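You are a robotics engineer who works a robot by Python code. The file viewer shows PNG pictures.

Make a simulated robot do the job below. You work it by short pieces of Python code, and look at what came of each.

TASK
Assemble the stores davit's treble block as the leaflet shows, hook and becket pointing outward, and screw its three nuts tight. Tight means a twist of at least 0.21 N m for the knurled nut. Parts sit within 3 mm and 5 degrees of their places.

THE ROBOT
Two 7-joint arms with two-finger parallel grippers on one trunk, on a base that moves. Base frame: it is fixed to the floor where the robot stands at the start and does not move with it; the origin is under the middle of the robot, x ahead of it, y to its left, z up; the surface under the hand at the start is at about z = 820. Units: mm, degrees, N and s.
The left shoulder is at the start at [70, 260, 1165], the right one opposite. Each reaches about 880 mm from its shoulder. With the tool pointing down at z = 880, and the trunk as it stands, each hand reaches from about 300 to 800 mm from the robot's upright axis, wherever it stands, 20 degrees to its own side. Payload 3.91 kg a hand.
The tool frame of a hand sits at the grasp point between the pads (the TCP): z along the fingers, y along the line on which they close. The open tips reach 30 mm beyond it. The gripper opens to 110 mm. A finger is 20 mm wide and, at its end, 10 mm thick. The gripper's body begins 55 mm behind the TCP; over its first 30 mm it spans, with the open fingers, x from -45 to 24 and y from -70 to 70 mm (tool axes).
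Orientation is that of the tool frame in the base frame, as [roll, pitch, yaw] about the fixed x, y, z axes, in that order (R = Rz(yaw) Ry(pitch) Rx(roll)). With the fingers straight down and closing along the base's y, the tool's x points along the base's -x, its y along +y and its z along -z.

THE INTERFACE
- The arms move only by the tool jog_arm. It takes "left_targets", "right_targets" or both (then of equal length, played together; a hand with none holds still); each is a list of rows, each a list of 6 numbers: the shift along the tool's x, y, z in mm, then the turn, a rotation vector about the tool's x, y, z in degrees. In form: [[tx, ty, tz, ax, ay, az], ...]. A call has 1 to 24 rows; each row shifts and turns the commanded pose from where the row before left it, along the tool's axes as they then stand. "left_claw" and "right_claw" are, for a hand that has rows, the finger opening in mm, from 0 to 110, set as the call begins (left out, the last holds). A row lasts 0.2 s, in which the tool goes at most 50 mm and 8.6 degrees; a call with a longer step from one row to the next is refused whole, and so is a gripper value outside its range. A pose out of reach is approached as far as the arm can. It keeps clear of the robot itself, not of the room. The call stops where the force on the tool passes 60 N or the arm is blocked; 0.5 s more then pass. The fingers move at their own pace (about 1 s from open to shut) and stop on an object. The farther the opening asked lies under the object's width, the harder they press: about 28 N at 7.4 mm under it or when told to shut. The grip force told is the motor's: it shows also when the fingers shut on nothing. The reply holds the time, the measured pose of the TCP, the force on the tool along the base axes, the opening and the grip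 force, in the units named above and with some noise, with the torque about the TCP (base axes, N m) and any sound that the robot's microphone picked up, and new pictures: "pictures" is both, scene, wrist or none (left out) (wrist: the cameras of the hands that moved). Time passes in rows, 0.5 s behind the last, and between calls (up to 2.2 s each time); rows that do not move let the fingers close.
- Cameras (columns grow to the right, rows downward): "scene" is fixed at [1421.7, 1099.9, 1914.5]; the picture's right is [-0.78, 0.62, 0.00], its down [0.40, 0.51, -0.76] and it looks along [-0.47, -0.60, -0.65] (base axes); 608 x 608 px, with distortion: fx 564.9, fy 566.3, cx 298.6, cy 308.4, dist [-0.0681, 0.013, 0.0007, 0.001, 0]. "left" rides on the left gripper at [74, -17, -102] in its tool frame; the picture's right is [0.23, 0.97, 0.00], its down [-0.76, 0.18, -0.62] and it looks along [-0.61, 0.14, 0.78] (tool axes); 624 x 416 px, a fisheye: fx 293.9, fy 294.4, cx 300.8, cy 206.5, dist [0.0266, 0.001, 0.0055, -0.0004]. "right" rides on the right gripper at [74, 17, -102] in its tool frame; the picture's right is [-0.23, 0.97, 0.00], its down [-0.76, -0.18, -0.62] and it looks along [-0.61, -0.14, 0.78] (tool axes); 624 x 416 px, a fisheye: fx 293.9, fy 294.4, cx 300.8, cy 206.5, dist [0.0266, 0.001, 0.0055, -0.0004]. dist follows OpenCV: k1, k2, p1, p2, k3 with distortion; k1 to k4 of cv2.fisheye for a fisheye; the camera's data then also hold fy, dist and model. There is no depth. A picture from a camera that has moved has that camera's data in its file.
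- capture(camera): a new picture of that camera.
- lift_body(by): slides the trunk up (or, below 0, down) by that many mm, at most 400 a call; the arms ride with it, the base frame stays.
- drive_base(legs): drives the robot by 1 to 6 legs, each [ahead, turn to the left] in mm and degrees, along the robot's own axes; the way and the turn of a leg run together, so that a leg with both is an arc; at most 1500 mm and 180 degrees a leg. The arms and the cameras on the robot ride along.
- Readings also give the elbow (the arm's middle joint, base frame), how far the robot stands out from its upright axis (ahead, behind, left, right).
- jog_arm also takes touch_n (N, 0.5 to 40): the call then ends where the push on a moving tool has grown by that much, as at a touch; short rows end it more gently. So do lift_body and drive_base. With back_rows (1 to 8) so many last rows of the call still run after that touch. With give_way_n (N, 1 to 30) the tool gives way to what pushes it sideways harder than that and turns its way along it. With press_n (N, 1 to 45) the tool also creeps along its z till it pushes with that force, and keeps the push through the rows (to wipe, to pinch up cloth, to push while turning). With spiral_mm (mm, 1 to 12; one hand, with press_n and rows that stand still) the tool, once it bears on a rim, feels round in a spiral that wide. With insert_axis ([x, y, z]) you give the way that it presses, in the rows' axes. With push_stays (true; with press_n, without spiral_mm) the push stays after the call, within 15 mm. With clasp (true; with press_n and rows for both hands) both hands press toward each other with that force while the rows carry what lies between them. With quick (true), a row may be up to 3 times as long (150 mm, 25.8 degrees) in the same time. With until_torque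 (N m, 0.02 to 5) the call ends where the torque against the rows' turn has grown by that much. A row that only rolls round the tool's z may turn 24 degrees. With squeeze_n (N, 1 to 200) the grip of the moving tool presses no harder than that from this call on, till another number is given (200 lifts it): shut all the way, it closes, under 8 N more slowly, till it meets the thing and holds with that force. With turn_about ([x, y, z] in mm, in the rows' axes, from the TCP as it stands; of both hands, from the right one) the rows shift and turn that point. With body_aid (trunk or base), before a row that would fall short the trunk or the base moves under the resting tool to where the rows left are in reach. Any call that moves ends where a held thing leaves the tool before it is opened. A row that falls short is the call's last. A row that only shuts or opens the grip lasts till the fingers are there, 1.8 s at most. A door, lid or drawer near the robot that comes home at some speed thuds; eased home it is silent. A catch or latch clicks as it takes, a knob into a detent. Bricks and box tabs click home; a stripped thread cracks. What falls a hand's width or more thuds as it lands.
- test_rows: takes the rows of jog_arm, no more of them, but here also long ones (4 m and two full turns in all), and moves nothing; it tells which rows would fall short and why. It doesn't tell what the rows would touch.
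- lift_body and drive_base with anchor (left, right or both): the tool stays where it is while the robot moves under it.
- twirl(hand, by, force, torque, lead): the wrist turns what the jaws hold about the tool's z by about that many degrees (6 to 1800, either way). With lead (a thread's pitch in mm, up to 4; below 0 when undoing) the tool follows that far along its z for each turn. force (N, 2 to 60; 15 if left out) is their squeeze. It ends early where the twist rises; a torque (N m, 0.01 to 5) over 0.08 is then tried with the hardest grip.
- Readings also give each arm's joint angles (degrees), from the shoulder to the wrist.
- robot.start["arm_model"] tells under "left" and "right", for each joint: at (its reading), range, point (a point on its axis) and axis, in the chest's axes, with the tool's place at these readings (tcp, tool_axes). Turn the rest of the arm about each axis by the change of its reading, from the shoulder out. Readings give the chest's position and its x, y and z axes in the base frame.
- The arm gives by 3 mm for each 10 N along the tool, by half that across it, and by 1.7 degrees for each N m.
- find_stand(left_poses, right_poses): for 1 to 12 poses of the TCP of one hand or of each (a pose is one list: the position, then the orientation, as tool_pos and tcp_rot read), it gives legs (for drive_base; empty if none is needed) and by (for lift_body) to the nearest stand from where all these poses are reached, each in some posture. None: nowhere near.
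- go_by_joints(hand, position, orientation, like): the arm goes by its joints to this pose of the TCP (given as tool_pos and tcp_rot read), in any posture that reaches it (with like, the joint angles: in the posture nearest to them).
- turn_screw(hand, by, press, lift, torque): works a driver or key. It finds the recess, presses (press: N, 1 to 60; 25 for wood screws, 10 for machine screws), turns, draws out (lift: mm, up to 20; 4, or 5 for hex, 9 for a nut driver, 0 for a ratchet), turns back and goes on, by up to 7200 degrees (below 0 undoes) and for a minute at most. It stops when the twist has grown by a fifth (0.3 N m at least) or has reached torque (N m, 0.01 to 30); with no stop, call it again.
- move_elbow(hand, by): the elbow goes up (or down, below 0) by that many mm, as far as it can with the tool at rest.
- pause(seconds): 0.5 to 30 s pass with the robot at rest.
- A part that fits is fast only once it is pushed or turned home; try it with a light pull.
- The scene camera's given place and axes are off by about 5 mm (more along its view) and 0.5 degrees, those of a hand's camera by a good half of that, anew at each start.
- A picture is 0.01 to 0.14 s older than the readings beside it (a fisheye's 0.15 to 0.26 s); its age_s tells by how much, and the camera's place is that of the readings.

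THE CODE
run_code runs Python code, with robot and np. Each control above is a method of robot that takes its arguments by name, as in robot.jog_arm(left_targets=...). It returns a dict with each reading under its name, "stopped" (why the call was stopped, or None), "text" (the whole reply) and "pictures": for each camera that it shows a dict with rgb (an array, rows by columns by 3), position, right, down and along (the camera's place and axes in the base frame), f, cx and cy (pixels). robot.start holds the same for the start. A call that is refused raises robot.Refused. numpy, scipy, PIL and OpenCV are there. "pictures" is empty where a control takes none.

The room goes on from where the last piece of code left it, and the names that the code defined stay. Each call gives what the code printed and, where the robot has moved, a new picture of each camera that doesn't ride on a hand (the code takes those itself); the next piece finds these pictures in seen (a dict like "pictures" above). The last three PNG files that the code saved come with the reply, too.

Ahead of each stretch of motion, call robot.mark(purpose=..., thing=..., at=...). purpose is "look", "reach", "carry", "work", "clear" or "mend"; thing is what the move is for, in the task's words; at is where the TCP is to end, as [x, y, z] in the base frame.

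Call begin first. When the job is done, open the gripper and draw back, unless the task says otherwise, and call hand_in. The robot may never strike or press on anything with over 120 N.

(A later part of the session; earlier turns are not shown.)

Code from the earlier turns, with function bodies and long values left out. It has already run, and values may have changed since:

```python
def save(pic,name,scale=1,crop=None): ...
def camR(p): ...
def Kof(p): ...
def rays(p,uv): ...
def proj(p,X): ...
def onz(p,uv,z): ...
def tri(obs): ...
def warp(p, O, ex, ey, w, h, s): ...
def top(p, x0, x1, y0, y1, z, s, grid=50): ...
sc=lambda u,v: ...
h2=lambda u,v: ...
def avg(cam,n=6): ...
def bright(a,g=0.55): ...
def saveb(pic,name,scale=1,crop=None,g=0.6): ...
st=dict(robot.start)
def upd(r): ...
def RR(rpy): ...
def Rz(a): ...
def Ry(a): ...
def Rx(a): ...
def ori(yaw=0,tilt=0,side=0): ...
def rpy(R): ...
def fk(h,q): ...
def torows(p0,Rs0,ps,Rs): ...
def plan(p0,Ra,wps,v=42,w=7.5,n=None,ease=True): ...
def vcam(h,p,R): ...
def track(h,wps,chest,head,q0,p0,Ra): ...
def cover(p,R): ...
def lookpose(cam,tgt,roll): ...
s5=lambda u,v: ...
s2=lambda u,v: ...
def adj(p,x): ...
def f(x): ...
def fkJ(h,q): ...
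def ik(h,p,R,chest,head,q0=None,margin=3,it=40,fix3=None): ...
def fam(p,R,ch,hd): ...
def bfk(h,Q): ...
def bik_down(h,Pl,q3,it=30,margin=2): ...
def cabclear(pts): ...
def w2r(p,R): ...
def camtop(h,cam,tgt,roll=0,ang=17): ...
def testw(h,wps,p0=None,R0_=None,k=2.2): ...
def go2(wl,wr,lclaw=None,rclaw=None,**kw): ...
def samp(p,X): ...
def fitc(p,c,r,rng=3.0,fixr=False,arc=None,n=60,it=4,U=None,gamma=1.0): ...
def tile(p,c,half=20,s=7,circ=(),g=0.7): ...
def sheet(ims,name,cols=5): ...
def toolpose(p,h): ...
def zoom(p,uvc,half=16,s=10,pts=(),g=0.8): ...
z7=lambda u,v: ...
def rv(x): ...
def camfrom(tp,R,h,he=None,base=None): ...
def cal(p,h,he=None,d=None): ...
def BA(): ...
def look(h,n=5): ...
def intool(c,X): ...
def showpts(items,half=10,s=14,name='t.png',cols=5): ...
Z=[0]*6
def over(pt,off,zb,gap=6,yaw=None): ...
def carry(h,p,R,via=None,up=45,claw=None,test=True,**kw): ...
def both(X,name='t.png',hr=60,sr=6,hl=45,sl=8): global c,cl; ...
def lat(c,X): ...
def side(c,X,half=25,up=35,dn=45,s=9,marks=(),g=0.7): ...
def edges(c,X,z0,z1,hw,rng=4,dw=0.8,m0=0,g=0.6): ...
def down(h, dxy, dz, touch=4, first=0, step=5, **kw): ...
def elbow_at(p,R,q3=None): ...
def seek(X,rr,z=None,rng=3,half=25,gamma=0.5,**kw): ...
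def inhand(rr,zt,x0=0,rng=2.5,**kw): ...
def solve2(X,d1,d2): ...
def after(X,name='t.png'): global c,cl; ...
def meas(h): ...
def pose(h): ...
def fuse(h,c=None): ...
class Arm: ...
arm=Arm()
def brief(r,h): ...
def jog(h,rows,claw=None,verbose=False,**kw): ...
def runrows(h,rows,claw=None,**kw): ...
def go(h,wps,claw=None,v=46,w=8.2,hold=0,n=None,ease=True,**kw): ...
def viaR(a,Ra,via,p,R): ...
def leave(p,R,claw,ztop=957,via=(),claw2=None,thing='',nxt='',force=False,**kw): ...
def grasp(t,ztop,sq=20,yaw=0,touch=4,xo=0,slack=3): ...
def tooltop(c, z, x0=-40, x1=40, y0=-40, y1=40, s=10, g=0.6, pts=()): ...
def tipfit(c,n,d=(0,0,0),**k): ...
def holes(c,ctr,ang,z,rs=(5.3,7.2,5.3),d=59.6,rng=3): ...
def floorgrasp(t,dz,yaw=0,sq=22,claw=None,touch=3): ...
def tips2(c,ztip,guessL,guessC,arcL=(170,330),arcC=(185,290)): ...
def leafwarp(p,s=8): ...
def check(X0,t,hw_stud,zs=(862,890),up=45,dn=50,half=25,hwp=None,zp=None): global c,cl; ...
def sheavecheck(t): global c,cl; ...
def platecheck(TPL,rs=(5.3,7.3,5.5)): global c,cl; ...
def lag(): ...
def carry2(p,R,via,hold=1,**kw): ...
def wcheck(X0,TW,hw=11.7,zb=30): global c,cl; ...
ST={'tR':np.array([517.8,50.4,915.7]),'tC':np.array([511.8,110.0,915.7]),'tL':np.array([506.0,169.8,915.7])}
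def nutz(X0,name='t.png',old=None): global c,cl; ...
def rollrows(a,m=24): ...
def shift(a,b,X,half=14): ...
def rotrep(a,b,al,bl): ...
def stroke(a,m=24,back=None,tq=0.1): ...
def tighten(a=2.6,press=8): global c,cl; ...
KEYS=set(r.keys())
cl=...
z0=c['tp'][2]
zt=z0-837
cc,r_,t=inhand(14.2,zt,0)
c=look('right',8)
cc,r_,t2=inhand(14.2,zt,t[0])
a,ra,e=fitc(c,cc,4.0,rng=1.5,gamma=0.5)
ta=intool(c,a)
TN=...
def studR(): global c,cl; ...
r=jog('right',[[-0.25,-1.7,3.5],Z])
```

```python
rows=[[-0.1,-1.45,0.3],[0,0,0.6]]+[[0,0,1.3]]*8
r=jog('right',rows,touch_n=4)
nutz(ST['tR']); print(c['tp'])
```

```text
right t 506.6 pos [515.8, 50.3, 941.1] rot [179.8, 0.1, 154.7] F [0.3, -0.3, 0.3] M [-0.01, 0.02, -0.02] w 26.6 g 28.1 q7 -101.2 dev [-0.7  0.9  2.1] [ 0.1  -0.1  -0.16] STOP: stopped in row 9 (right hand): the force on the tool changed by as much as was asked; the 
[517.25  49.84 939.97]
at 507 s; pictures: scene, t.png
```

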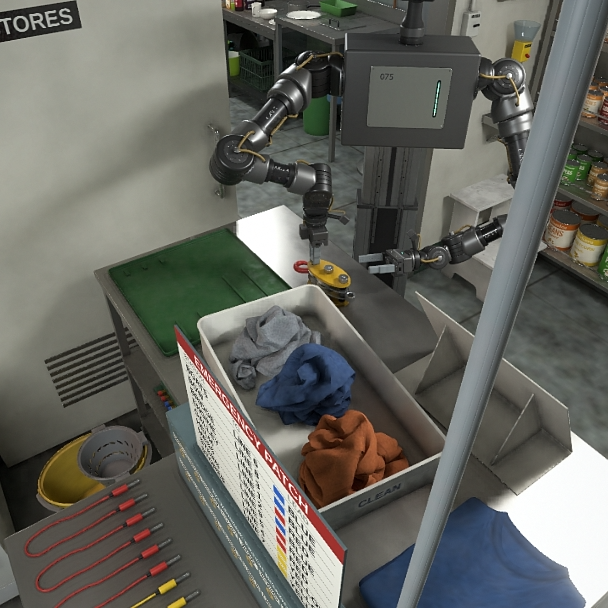

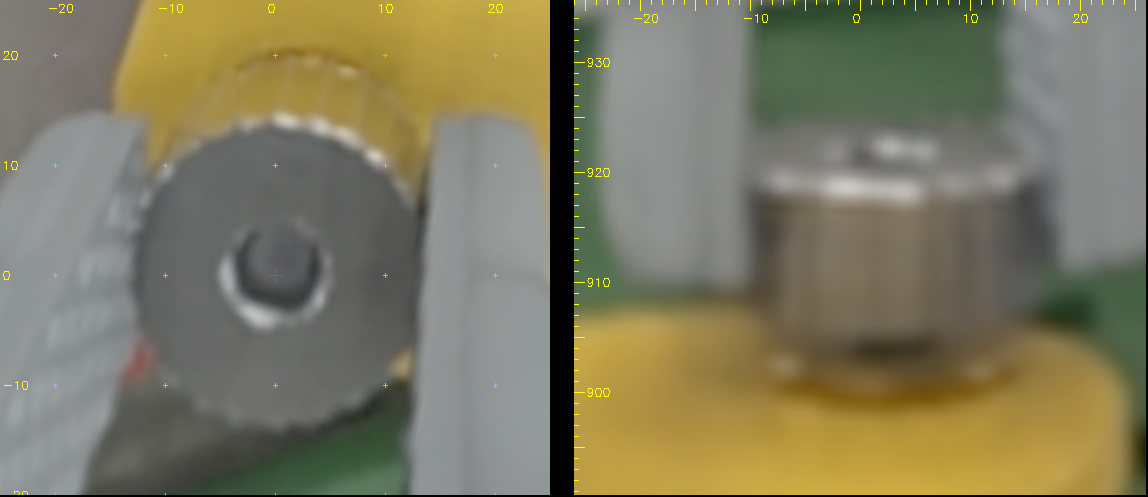

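```python
robot.mark(purpose='work',thing='third knurled nut',at=[517.,50.,933.])
cl0=cl
r=jog('right',rollrows(250),press_n=3,until_torque=0.15); print(r['right_joint angles'])
c=look('right',10); ch=c
save(c,'a.png',1.5)
sheet([tile(c,np.array([520,15,860.]),50,8,[((c['tp'][0],c['tp'][1],860),4)])],'t.png'); print(c['tp'],c['position'])
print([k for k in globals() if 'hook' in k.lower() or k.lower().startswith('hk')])
```

```text
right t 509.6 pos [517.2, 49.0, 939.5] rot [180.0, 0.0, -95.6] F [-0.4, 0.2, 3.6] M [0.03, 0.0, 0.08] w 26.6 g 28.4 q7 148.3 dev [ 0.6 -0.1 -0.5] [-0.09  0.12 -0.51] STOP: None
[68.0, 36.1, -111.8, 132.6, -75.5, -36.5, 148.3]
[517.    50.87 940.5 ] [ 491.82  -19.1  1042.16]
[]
at 510 s; pictures: scene, a.png, t.png
```

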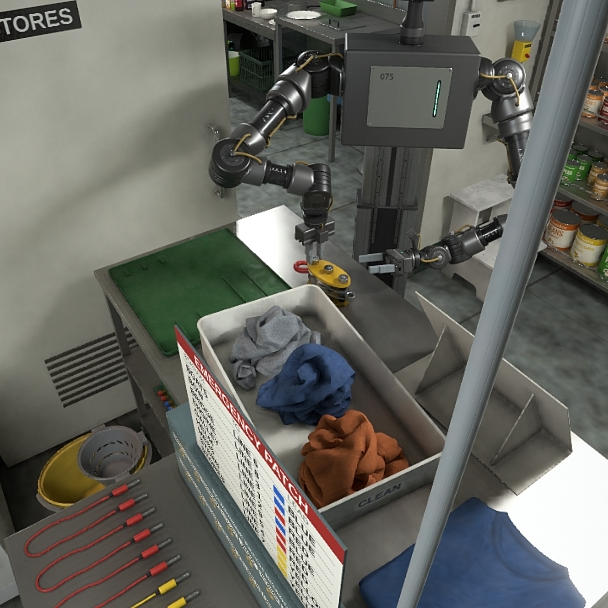

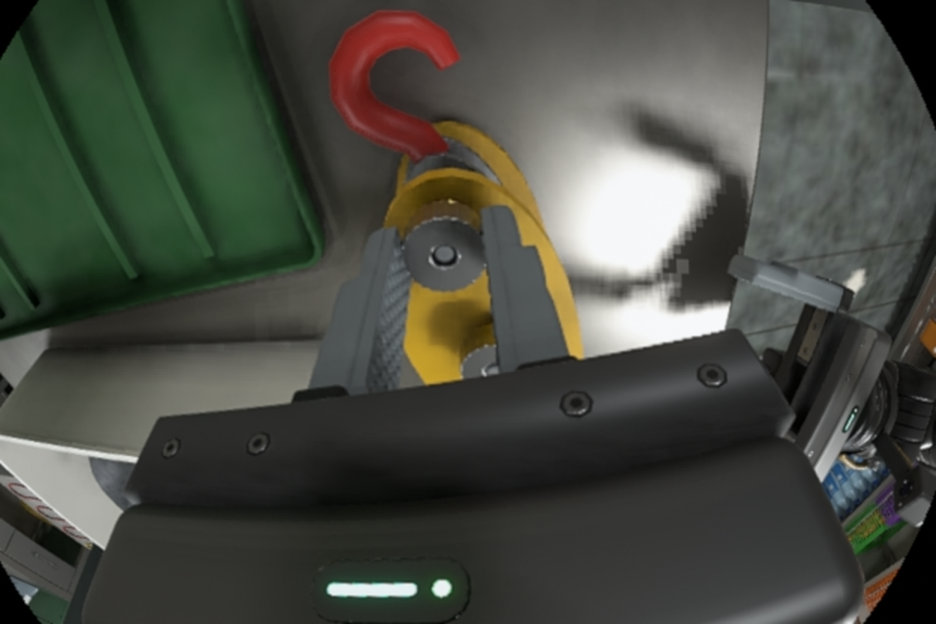

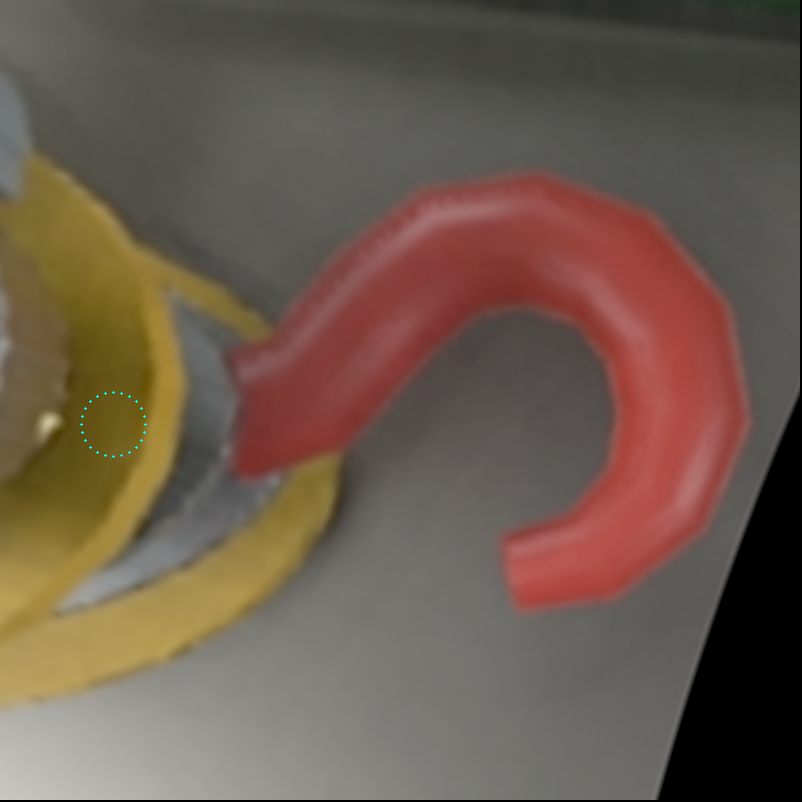

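```python
def stroke(a,m=24,back=None,tq=0.1,up=0.5):
    r=jog('right',[Z],claw=0,squeeze_n=16); q0=r['right_tcp_rot'][2]
    r=jog('right',rollrows(a,m),press_n=2,until_torque=tq)
    if r['stopped']:
        print('snug after',(q0-r['right_tcp_rot'][2])%360, r['stopped']); return True
    r=jog('right',[[0,0,-up]]+rollrows(-(a if back is None else back)),claw=36)
    return bool(r['stopped'])
r=jog('right',[Z]+rollrows(-304),claw=36)
nutz(ST['tR'],'u.png',old=cl0); cc,r_,t=inhand(14.0,19.5,0.0)
if not r['stopped'] and np.linalg.norm(t[:2])<1.6:
    cl0=cl
    for k in range(3):
        if stroke(300,tq=0.12,up=0.2): break
    nutz(ST['tR'],old=cl0); print(c['tp']); cc,r_,t=inhand(14.0,19,0.0)
```

```text
right t 513.7 pos [518.0, 50.6, 939.3] rot [-179.9, 0.1, -150.9] F [0.5, 0.1, 0.7] M [0.0, -0.01, -0.02] w 35.9 g 0.0 q7 -156.2 dev [ 0.8  1.1 -0.1] [-0.09 -0.01  0.25] STOP: None
in hand [ 0.79  0.18 19.5 ] r 14.16 e 0.1
right t 515.4 pos [517.8, 50.2, 939.1] rot [179.9, -0.1, -151.5] F [-0.6, 0.0, -0.8] M [0.02, -0.01, 0.01] w 28.4 g 16.3 q7 -155.7 dev [ 0.1  0.3 -0.7] [ 0.01  0.17 -0.36] STOP: None
right t 518.9 pos [518.1, 49.1, 937.9] rot [-179.9, -0.1, -91.6] F [-1.2, 0.1, 4.4] M [-0.01, 0.02, 0.01] w 28.4 g 17.0 q7 144.1 dev [ 0.9 -0.3 -2.3] [-0.13 -0.06 -0.46] STOP: None
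right t 523.0 pos [517.9, 48.5, 937.0] rot [179.7, 0.2, -151.3] F [-0.1, 0.3, 0.0] M [0.02, -0.04, -0.01] w 36.5 g 0.2 q7 -156.4 dev [-1.4 -0.5 -1. ] [ 0.31  0.01 -0.08] STOP: None
right t 524.5 pos [516.4, 50.1, 937.9] rot [179.7, 0.2, -151.3] F [-0.4, -1.1, 0.8] M [-0.02, 0.01, 0.01] w 27.9 g 16.6 q7 -156.6 dev [-0.4  0.8  0.7] [ 0.22  0.01 -0.03] STOP: None
right t 527.9 pos [517.8, 49.9, 937.3] rot [179.9, 0.0, -91.5] F [-0.3, -1.4, 3.6] M [-0.03, 0.02, 0.06] w 27.9 g 17.0 q7 143.2 dev [-0.1  0.8 -1.2] [-0.09  0.13 -0.19] STOP: None
right t 531.6 pos [517.6, 50.2, 935.9] rot [-180.0, 0.2, -151.0] F [-1.0, -0.4, 0.0] M [0.02, 0.0, 0.02] w 35.6 g 0.1 q7 -156.7 dev [ 0.1 -0.3 -0.8] [ 0.07 -0.11  0.39] STOP: None
right t 532.7 pos [515.8, 49.2, 936.5] rot [179.9, 0.1, -151.5] F [-0.6, 0.5, 0.5] M [-0.03, -0.04, -0.01] w 27.5 g 16.1 q7 -156.3 dev [-1.9 -1.1  0.2] [ 0.06  0.05 -0.18] STOP: None
right t 536.2 pos [516.6, 50.4, 935.1] rot [-179.9, -0.1, -91.5] F [3.4, 0.0, 3.7] M [0.01, -0.01, 0.04] w 27.3 g 14.7 q7 143.9 dev [-0.1  0.1 -1. ] [-0.13 -0.16 -0.24] STOP: None
right t 539.8 pos [516.0, 49.3, 934.1] rot [179.8, 0.3, -151.1] F [-0.5, 0.2, -0.2] M [0.03, 0.03, 0.0] w 36.1 g 0.1 q7 -156.4 dev [-0.9 -0.9 -1.1] [ 0.15 -0.13  0.21] STOP: None
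[516.82  50.06 934.32]
in hand [-1.31 -0.2  19.01] r 14.39 e 0.15
at 540 s; pictures: scene, u.png, t.png
```

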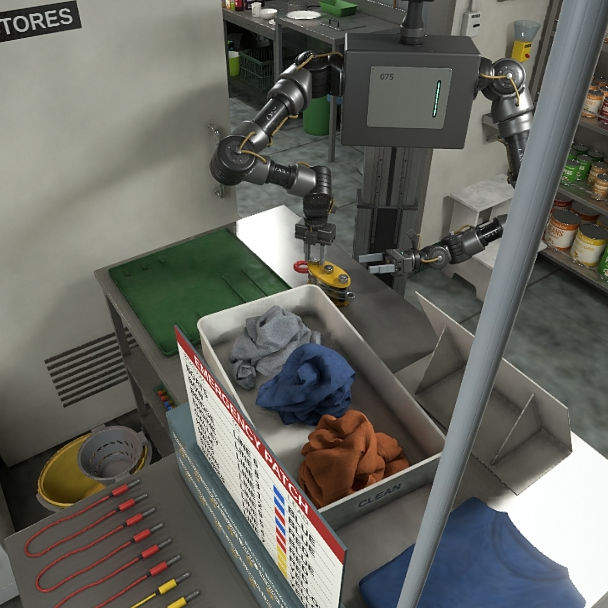

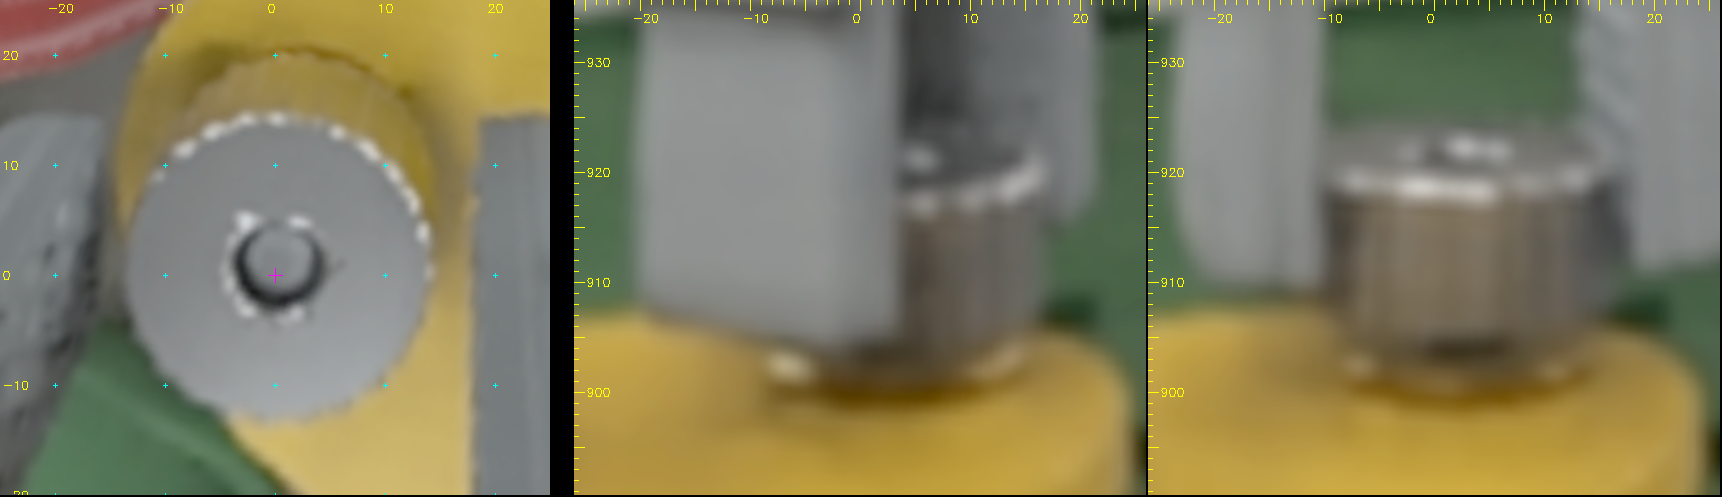

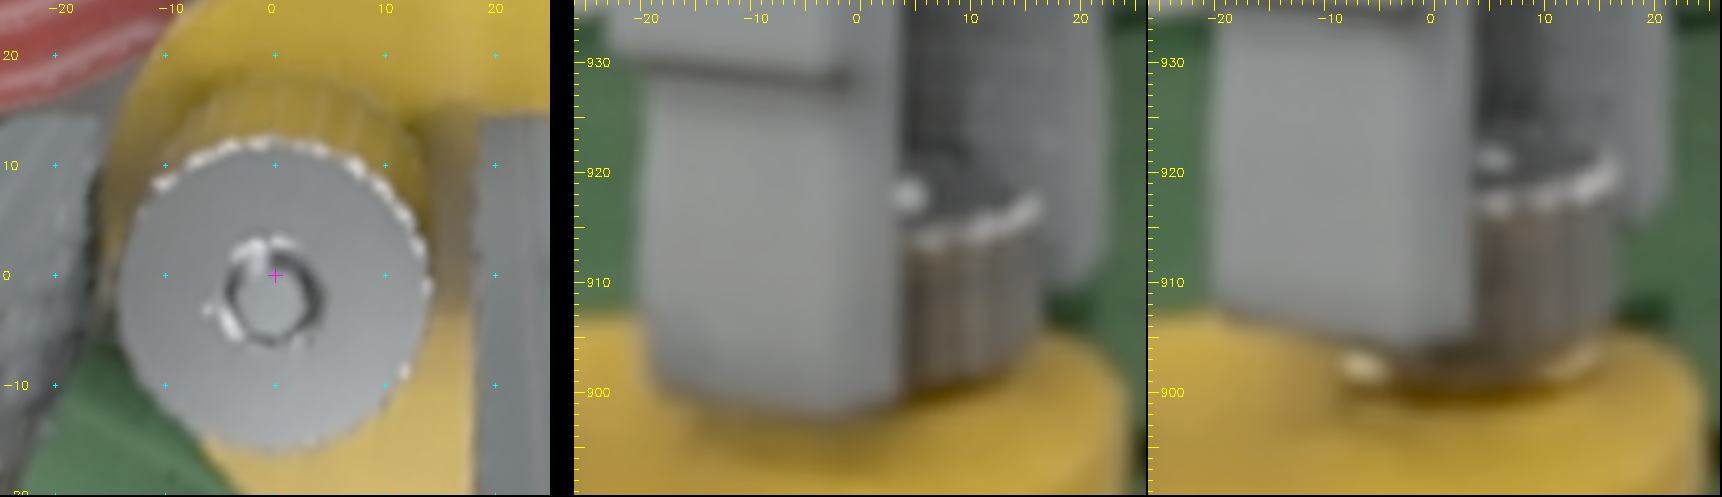

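```python
cl0=cl
r=jog('right',[[-0.6,0,-0.5],Z],claw=0,squeeze_n=200); q0=r['right_tcp_rot'][2]
r=jog('right',rollrows(305,13.6),press_n=2,until_torque=0.3); print(r['stopped'],'turned',(q0-r['right_tcp_rot'][2])%360, r['right_joint angles'])
nutz(ST['tR'],old=cl0); print(c['tp'])
print(' left: tL',shift(cl0,cl,[508,170,910]),'tC',shift(cl0,cl,[512,110,910]),'becket',shift(cl0,cl,[502,200,865]),'hook',shift(cl0,cl,[520,0,860]))
```

```text
right t 540.8 pos [516.2, 49.2, 934.0] rot [179.9, 0.3, -151.2] F [0.1, -0.1, 0.3] M [-0.03, -0.01, -0.04] w 28.0 g 27.7 q7 -156.4 dev [-0.8 -1.  -1.3] [ 0.07 -0.13  0.1 ] STOP: None
right t 546.5 pos [517.7, 50.6, 933.0] rot [179.9, -0.1, -96.0] F [0.8, 0.3, 4.2] M [0.03, -0.03, 0.17] w 27.0 g 27.9 q7 147.1 dev [ 0.   0.6 -1.8] [-0.13  0.23  0.24] STOP: None
None turned 304.8 [66.1, 36.5, -110.4, 131.4, -75.8, -37.1, 147.1]
[516.57  50.81 933.18]
 left: tL (array([ 0.17, -0.01], dtype=float32), 0.99) tC (array([0.17, 0.09], dtype=float32), 0.98) becket (array([ 0.11, -0.11], dtype=float32), 0.995) hook (array([ 0.5 , -0.42], dtype=float32), 0.871)
at 546 s; pictures: scene, t.png
```

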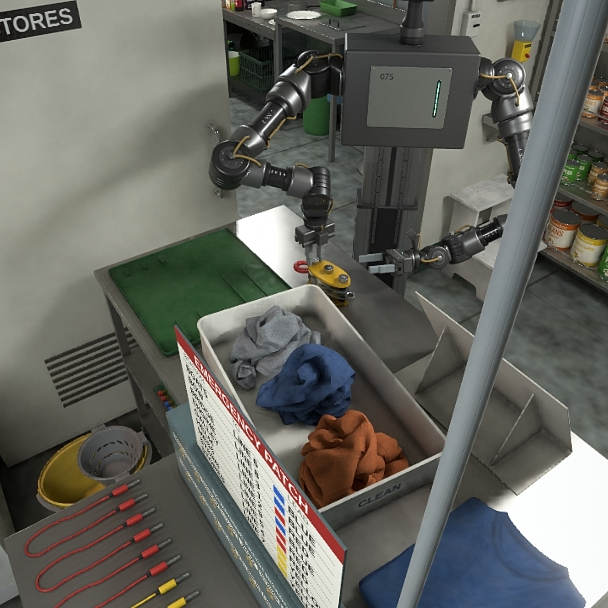

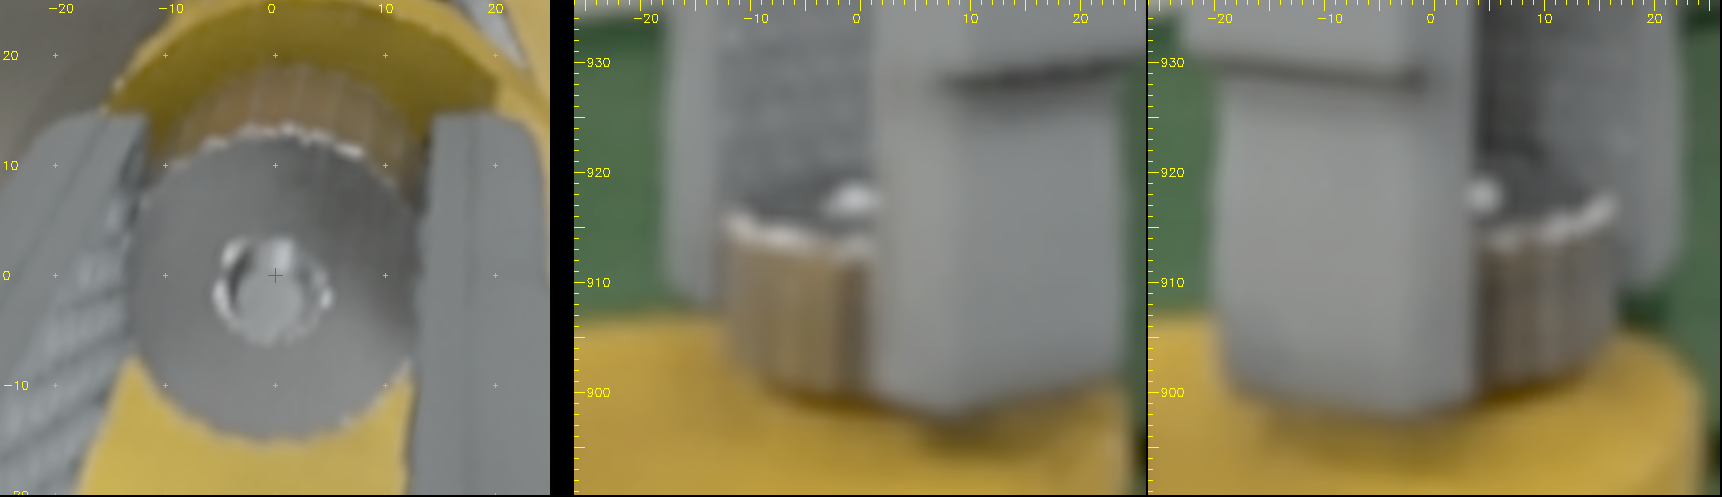

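```python
r=jog('right',[[0,0,-1.8]]+rollrows(-165),claw=36)
r=jog('right',[Z],claw=0,squeeze_n=200)
q0=st['right_tcp_rot'][2]; cl1=look('left',8)
if abs(r['right_wrist_force'][2])<3.5:
    r=jog('right',[Z,[0,0,0,0,0,4]]+[[0,0,0,0,0,8]]*8+[[0,0,0,0,0,5]]*14,press_n=4,until_torque=0.45); print(r['stopped'],'turned',(q0-r['right_tcp_rot'][2]+180)%360-180, set(r.keys())-KEYS)
    cl=look('left',8); print(' left: tL',shift(cl1,cl,[508,170,910]),'tC',shift(cl1,cl,[512,110,910]),'becket',shift(cl1,cl,[502,200,865]),'hook',shift(cl1,cl,[520,0,860]))
nutz(ST['tR'],old=cl1)
```

```text
right t 548.7 pos [517.4, 51.9, 934.1] rot [179.8, 0.2, 68.9] F [-1.0, -0.2, 0.2] M [-0.01, 0.0, -0.02] w 36.2 g 0.1 q7 -17.0 dev [-0.1  0.5 -1.1] [-0.36 -0.04  0.07] STOP: None
right t 549.4 pos [517.6, 52.0, 934.0] rot [179.9, 0.2, 68.8] F [-0.3, -0.3, -0.1] M [0.02, -0.04, 0.07] w 27.8 g 27.9 q7 -17.1 dev [ 0.2  0.4 -0.8] [-0.27 -0.    0.  ] STOP: None
right t 555.5 pos [516.7, 51.5, 933.4] rot [-179.9, -0.1, -61.1] F [0.0, 0.4, 0.8] M [-0.02, 0.06, -0.09] w 26.9 g 28.7 q7 112.6 dev [-0.9  1.1 -1.4] [-0.05 -0.1   8.09] STOP: stopped in row 24 (right hand): the torque grew by the amount asked; the commanded pose is
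stopped in row 24 (right hand): the torque grew by the amount asked; the commanded pose is now the measured one turned 129.89999999999998 {'stopped in row 24 (right hand)'}
 left: tL (array([ 0.17, -0.24], dtype=float32), 0.963) tC (array([ 0.24, -0.11], dtype=float32), 0.981) becket (array([ 0.06, -0.24], dtype=float32), 0.98) hook (array([ 0.23, -0.19], dtype=float32), 0.951)
at 556 s; pictures: scene, t.png
```

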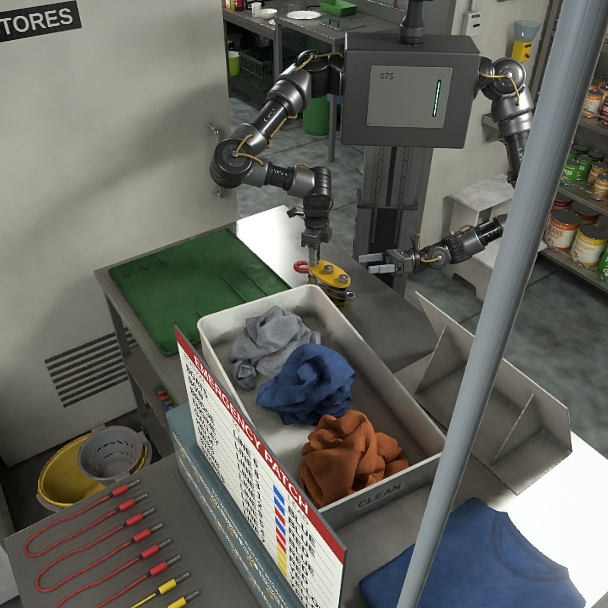

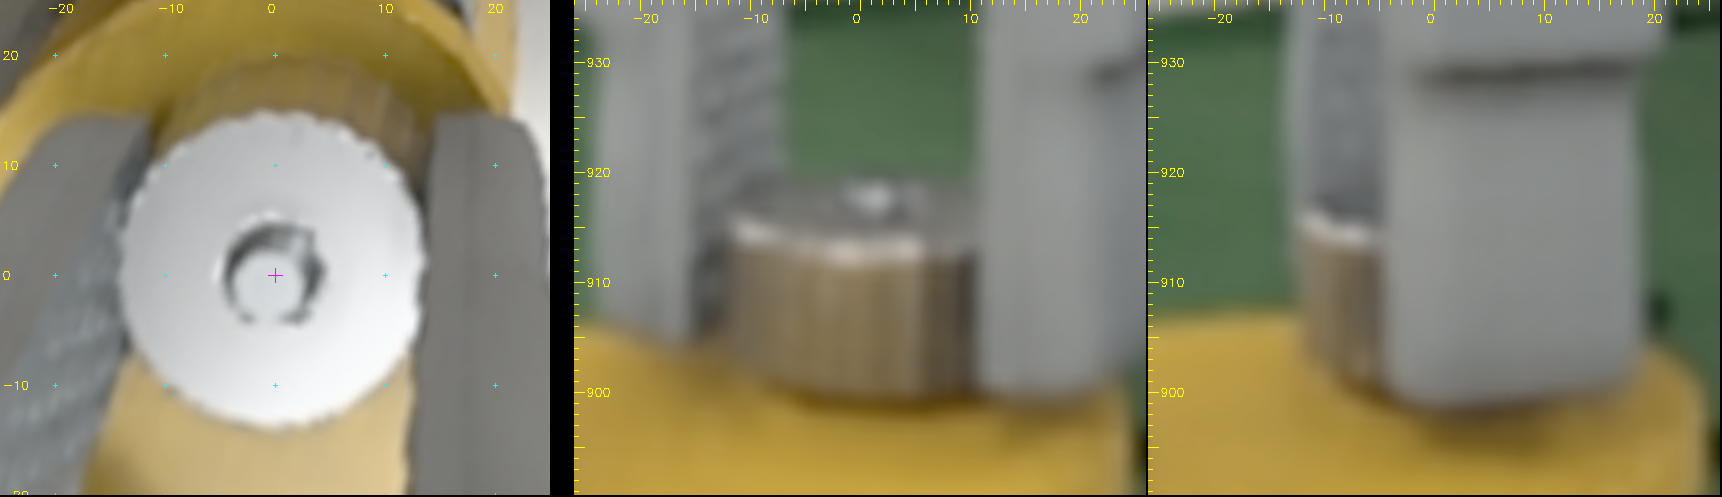

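```python
r=tighten(2.2,press=5); print(set(r.keys())-KEYS)
```

```text
right t 557.1 pos [516.7, 51.6, 933.4] rot [-179.9, 0.0, -61.9] F [-0.2, 0.0, 3.8] M [-0.02, 0.02, 0.59] w 26.9 g 28.1 q7 113.5 dev [-0.  -0.5  0. ] [0.03 0.04 1.34] STOP: None
turned 0.8000000000000114 Mz 0.59 []
 left: tC (array([-0.29,  0.21], dtype=float32), 0.95) tR (array([-0.49,  0.19], dtype=float32), 0.906) becket (array([-0.11,  0.08], dtype=float32), 0.996) hook (array([-0.22,  0.05], dtype=float32), 0.984)
set()
at 557 s; pictures: scene
```

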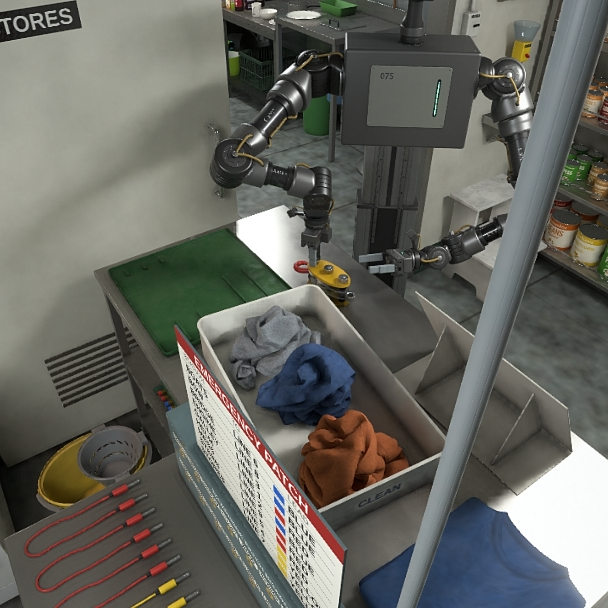

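```python
p0,Ra=pose('right'); a=np.array([p0[0],p0[1],975.])
robot.mark(purpose='clear',thing='third knurled nut',at=a.tolist())
r=arm.jog_arm(right_targets=[[0,0,-1,0,0,0]]+plan(p0+[0,0,1],Ra,[(a,Ra)],v=30),right_claw=60); brief(r,'right')
c=look('right',12); cl=look('left',16)
save(c,'a.png',1.5)
NP={'L':np.array([508.6,170.3,915.7]),'C':np.array([513,110.6,915.7]),'R':np.array([517.3,50.8,915.7])}
sheet([side(cl,NP[k],20,up=10,dn=25,s=14) for k in 'LCR'],'t.png')
save(cl,'b.png',2)
```

```text
right t 558.3 pos [518.2, 50.6, 973.5] rot [-179.8, -0.1, -62.9] F [0.5, 0.0, 0.2] M [0.02, -0.01, 0.02] w 60.2 g 0.1 q7 123.4 dev [ 1.8 -0.8 -1.5] [ 0.05 -0.03 -0.36] STOP: None
at 558 s; pictures: scene, a.png, t.png, b.png
```

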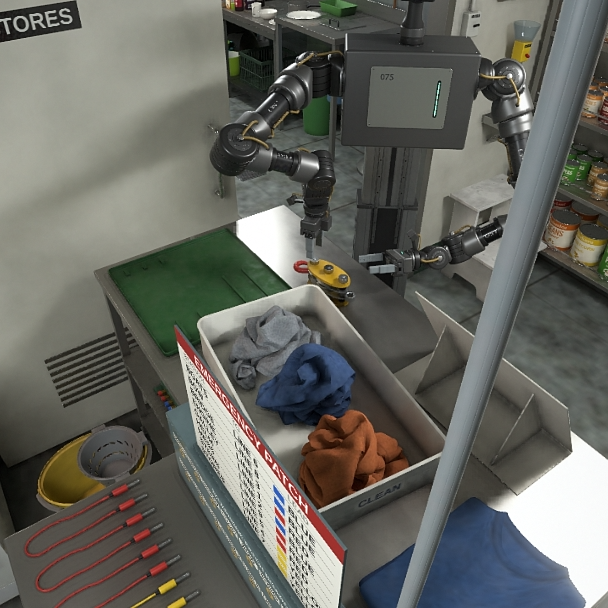

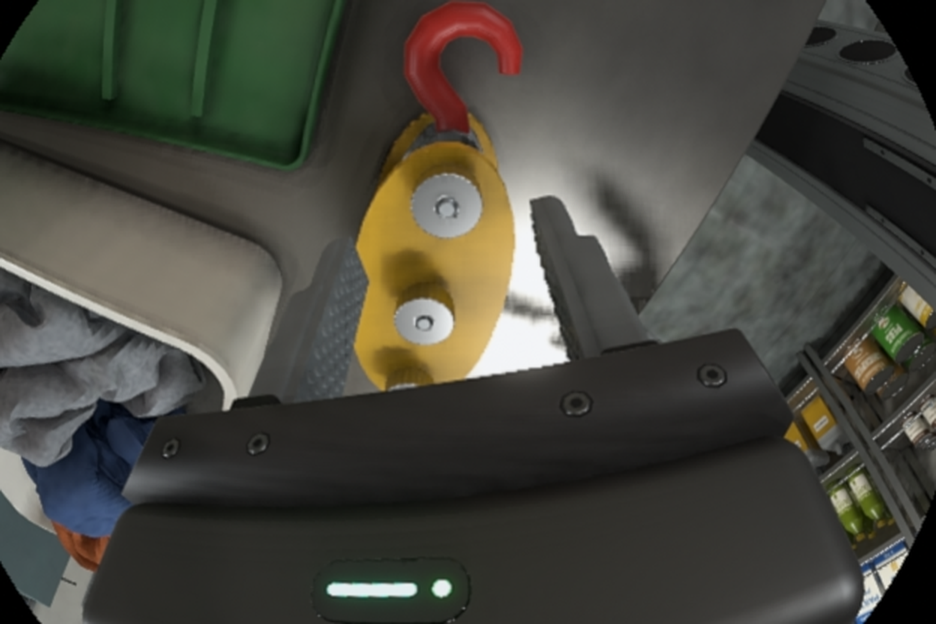

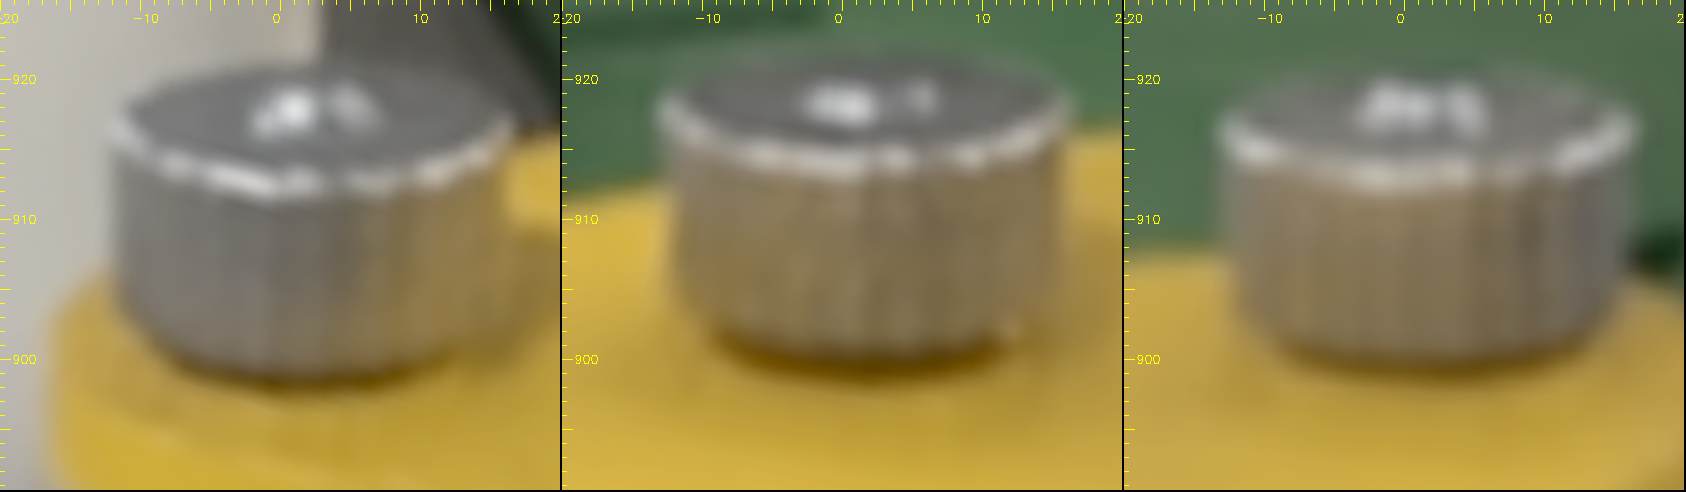

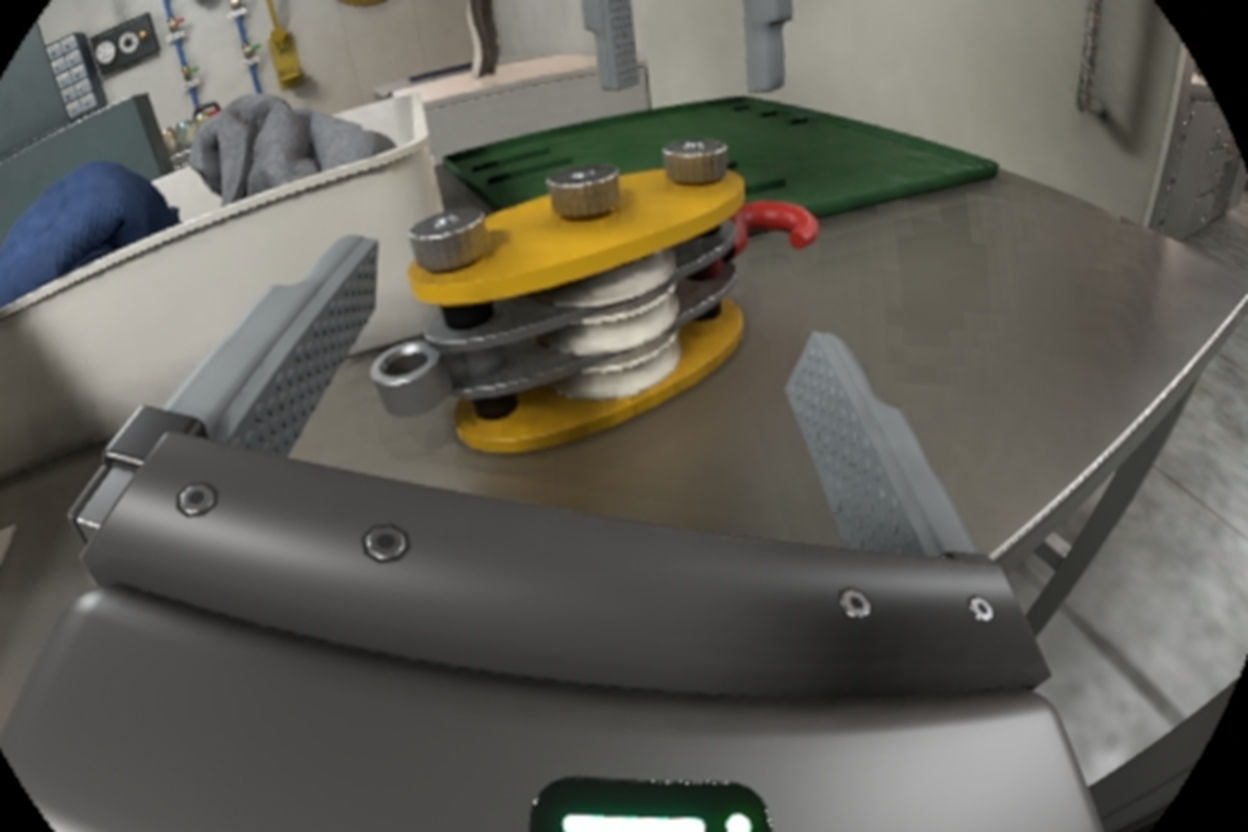

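```python
nC,rn,e=fitc(c,[513,110.6,915.3],14.0,rng=2.5,gamma=0.7); nR,rr_,e2=fitc(c,[517.3,50.8,914.3],14.0,rng=2.5,gamma=0.7); print(nC,rn,e,nR,rr_,e2)
p=np.array([512.8,110.6,952.]); R=ori(-190)
robot.mark(purpose='reach',thing='middle knurled nut',at=[512.8,110.6,934.3])
p0,Ra=pose('right'); wps=viaR(p0,Ra,[(514,95,966)],p,R); print(testw('right',wps))
r=go('right',wps,claw=40,hold=1)
c=look('right',8); cc,r_=seek(np.array([512.8,110.6,915.3]),14.0,rng=3); t=intool(c,cc); print(lag())
sheet([tooltop(c,915.3,-25,25,-35,35,10)],'t.png')
```

```text
[513.71 111.38 915.3 ] 14.168232339186455 0.15380424776728802 [517.25  51.33 914.3 ] 14.144586155354993 0.12764522148716723
every row is in reach
right t 560.5 pos [512.9, 111.0, 951.1] rot [179.9, 0.0, -10.5] F [0.6, -0.5, -0.2] M [0.0, 0.01, 0.03] w 39.8 g 0.0 q7 65.3 dev [ 0.1 -0.2 -1.2] [-0.06  0.02 -0.5 ] STOP: None
found [514.3  108.87 915.3 ] r 14.11 e 0.11 tool [ 1.66  0.67 35.11]
[ 0.03 -0.1  -0.75]
at 561 s; pictures: scene, t.png
```

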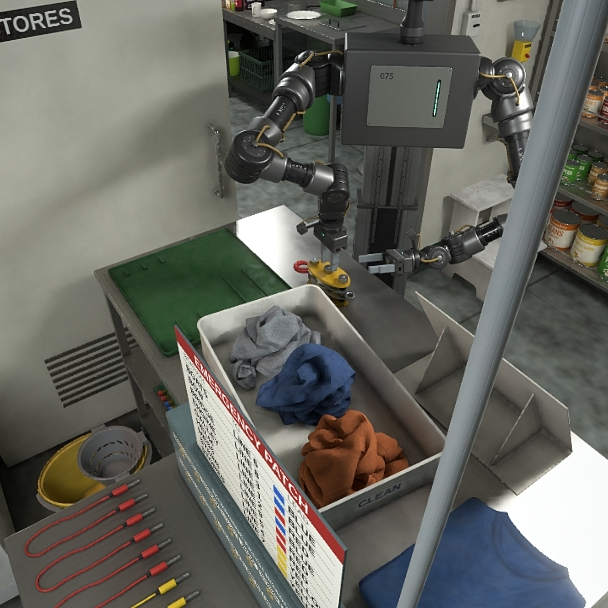

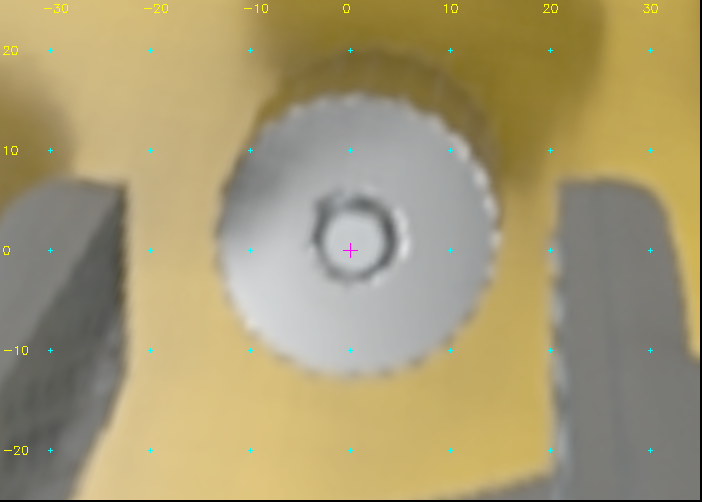

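```python
tt=t.copy(); tt[0]-=0.4; tt[1]-=0.3; tt[2]+=0.5
r=grasp(tt,19.3,sq=200)
if r:
    robot.mark(purpose='work',thing='middle knurled nut',at=[513.,110.5,933.5])
    r=tighten(2.2,press=5); print(set(r.keys())-KEYS)
    nutz(ST['tC'])
```

```text
right t 561.8 pos [514.4, 108.9, 933.9] rot [179.9, 0.0, -10.5] F [0.4, 0.0, -0.2] M [-0.04, -0.01, 0.01] w 39.8 g 0.0 q7 62.0 dev [ 0.2 -0.3 -1.2] [-0.05  0.01 -0.43] STOP: None
right t 562.3 pos [514.5, 109.6, 933.9] rot [179.9, 0.0, -10.5] F [0.8, 0.1, 0.2] M [0.04, 0.0, -0.03] w 27.9 g 27.8 q7 62.0 dev [ 0.3  0.4 -0.8] [-0.03  0.   -0.35] STOP: None
right t 564.1 pos [514.3, 109.6, 933.8] rot [-179.9, 0.0, -12.0] F [0.8, -0.2, 3.3] M [0.05, 0.0, 0.31] w 27.9 g 28.2 q7 63.5 dev [-0.4  0.3 -1. ] [ 0.11 -0.01  0.38] STOP: None
turned 1.5 Mz 0.31 []
 left: tC (array([0.1 , 0.03], dtype=float32), 0.85) tR (array([-0.02,  0.08], dtype=float32), 0.917) becket (array([-0.35,  0.25], dtype=float32), 0.966) hook (array([-0.12, -0.01], dtype=float32), 0.996)
set()
at 564 s; pictures: scene, t.png
```

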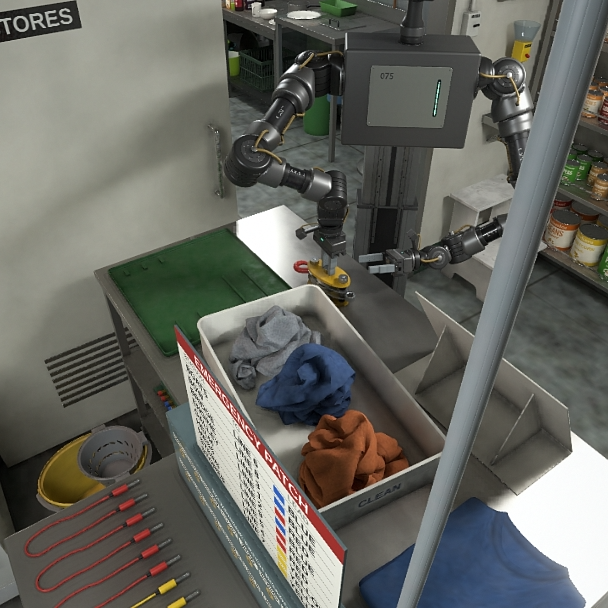

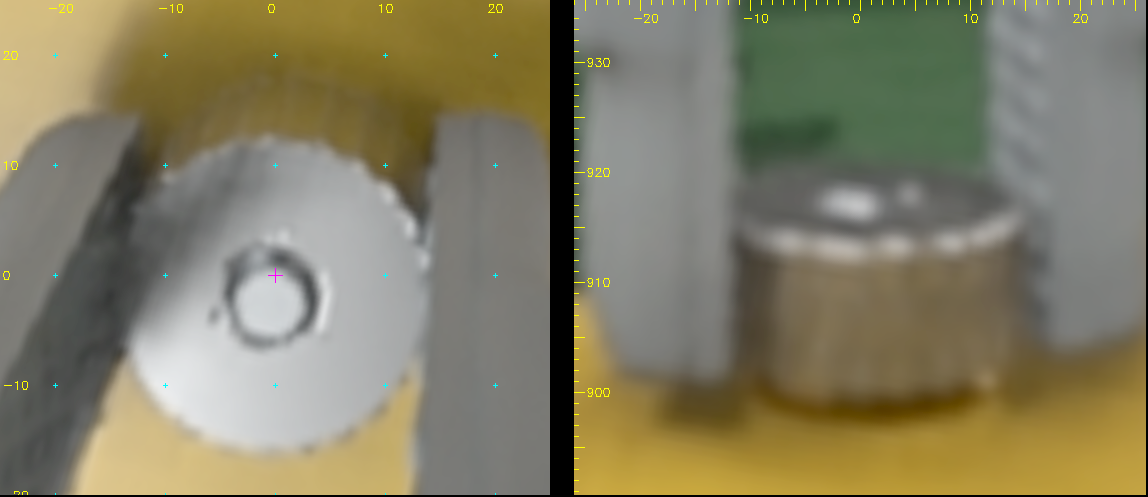

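```python
def tw(a):
    r=arm.jog_arm(right_targets=[[0,0,0,0,0,a],Z]); print('step',a,'yaw',r['right_tcp_rot'][2],'q7',r['right_joint angles'][6],'M',r['right_moment'],'F',r['right_wrist_force'],set(r.keys())-KEYS); return r['right_moment'][2]
c1=look('right',10)
m=tw(0.8)
c2=look('right',10); print('tL',shift(c1,c2,[508,170,912]),'tR',shift(c1,c2,[517,51,912]))
m=tw(-1.8)
for k in range(4):
    if m<-0.17: break
    m=tw(-0.7)
c3=look('right',10); print('tL',shift(c2,c3,[508,170,912]),'tR',shift(c2,c3,[517,51,912]))
```

```text
step 0.8 yaw -12.5 q7 64.0 M [-0.03, -0.01, 0.34] F [0.0, -0.7, 3.6] set()
tL (array([0.55, 0.38], dtype=float32), 0.802) tR (array([-0.23, -0.86], dtype=float32), 0.981)
step -1.8 yaw -12.0 q7 63.6 M [-0.03, -0.07, -0.24] F [0.0, 0.0, 3.5] set()
tL (array([0.04, 0.07], dtype=float32), 0.996) tR (array([ 0.02, -0.06], dtype=float32), 0.997)
at 565 s; pictures: scene
```

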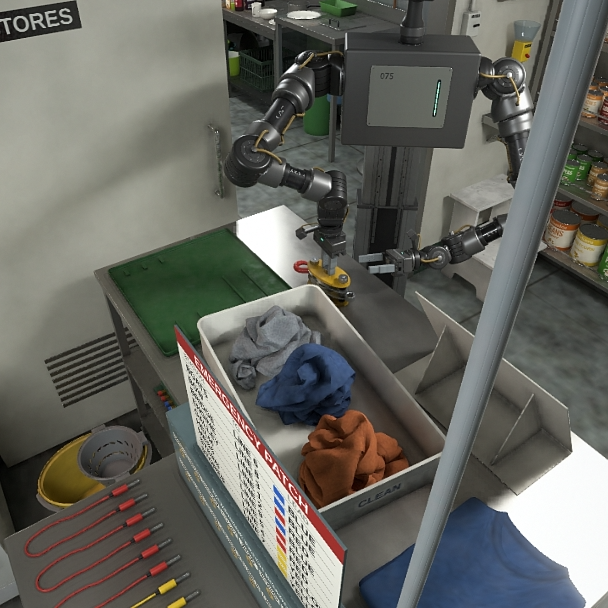

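```python
q0=st['right_tcp_rot'][2]; cl1=look('left',10); c1=look('right',10)
r=jog('right',[Z,Z]+[[0,0,0,0,0,1.0]]*4+[Z],press_n=12); print('turned',(q0-r['right_tcp_rot'][2]+180)%360-180,set(r.keys())-KEYS)
cl=look('left',10); c=look('right',10)
print(' right: tL',shift(c1,c,[508,170,912]),'tR',shift(c1,c,[517,51,912]))
print(' left: tL',shift(cl1,cl,[508,170,910]),'tR',shift(cl1,cl,[517,51,910]),'becket',shift(cl1,cl,[502,200,865]),'hook',shift(cl1,cl,[520,0,860]))
```

```text
right t 566.7 pos [513.5, 109.8, 933.7] rot [-180.0, -0.1, -15.0] F [1.2, -0.7, 10.8] M [-0.01, -0.01, 0.27] w 28.1 g 27.3 q7 66.5 dev [ 0.2  0.5 -0.3] [-0.1  -0.15  0.38] STOP: None
turned 3.0 set()
 right: tL (array([1.42, 2.74], dtype=float32), 0.779) tR (array([-1.52, -4.21], dtype=float32), 0.973)
 left: tL (array([-0.76,  0.32], dtype=float32), 0.965) tR (array([-0.56,  0.12], dtype=float32), 0.985) becket (array([-0.59,  0.22], dtype=float32), 0.993) hook (array([-0.24,  0.1 ], dtype=float32), 0.969)
at 567 s; pictures: scene
```

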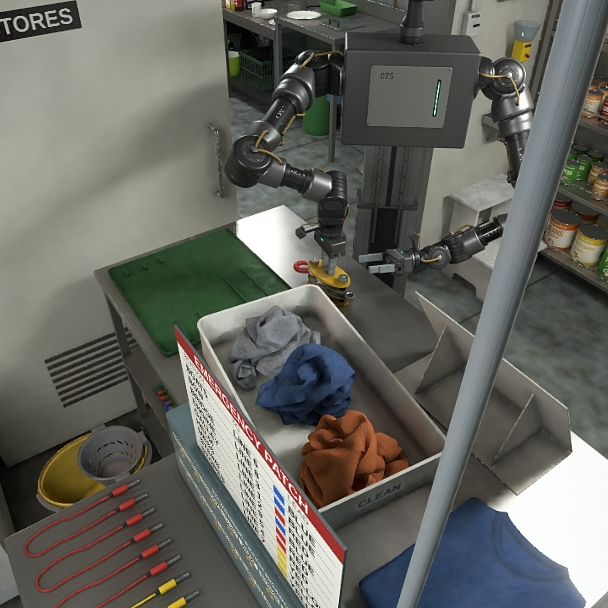

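```python
q0=st['right_tcp_rot'][2]; cl1=cl; c1=c
r=jog('right',[Z,[0,0,0,0,0,2]]+[[0,0,0,0,0,4]]*21+[[0,0,0,0,0,2]],press_n=10,until_torque=0.24); print(r['stopped'],'turned',(q0-r['right_tcp_rot'][2]+180)%360-180,set(r.keys())-KEYS)
nutz(ST['tC'],old=cl1)
print(' left: tL',shift(cl1,cl,[508,170,910]),'tR',shift(cl1,cl,[517,51,910]),'becket',shift(cl1,cl,[502,200,865]),'hook',shift(cl1,cl,[520,0,860]))
sheet([tooltop(x,x['tp'][2]-19.0,-20,25,-25,25,16) for x in (c1,c)],'u.png')
```

```text
right t 568.9 pos [515.2, 108.3, 931.0] rot [-179.9, 0.1, -36.5] F [0.7, 1.0, -0.2] M [0.0, 0.02, -0.09] w 27.2 g 28.4 q7 87.3 dev [ 0.2 -1.3 -2.2] [ 0.1  -0.09 66.83] STOP: stopped in row 9 (right hand): the torque grew by the amount asked; the commanded pose is 
stopped in row 9 (right hand): the torque grew by the amount asked; the commanded pose is now the measured one turned 21.5 {'stopped in row 9 (right hand)'}
 left: tL (array([ 0.61, -0.28], dtype=float32), 0.955) tR (array([ 0.69, -0.17], dtype=float32), 0.978) becket (array([ 0.44, -0.08], dtype=float32), 0.974) hook (array([ 0.47, -0.01], dtype=float32), 0.899)
at 569 s; pictures: scene, t.png, u.png
```

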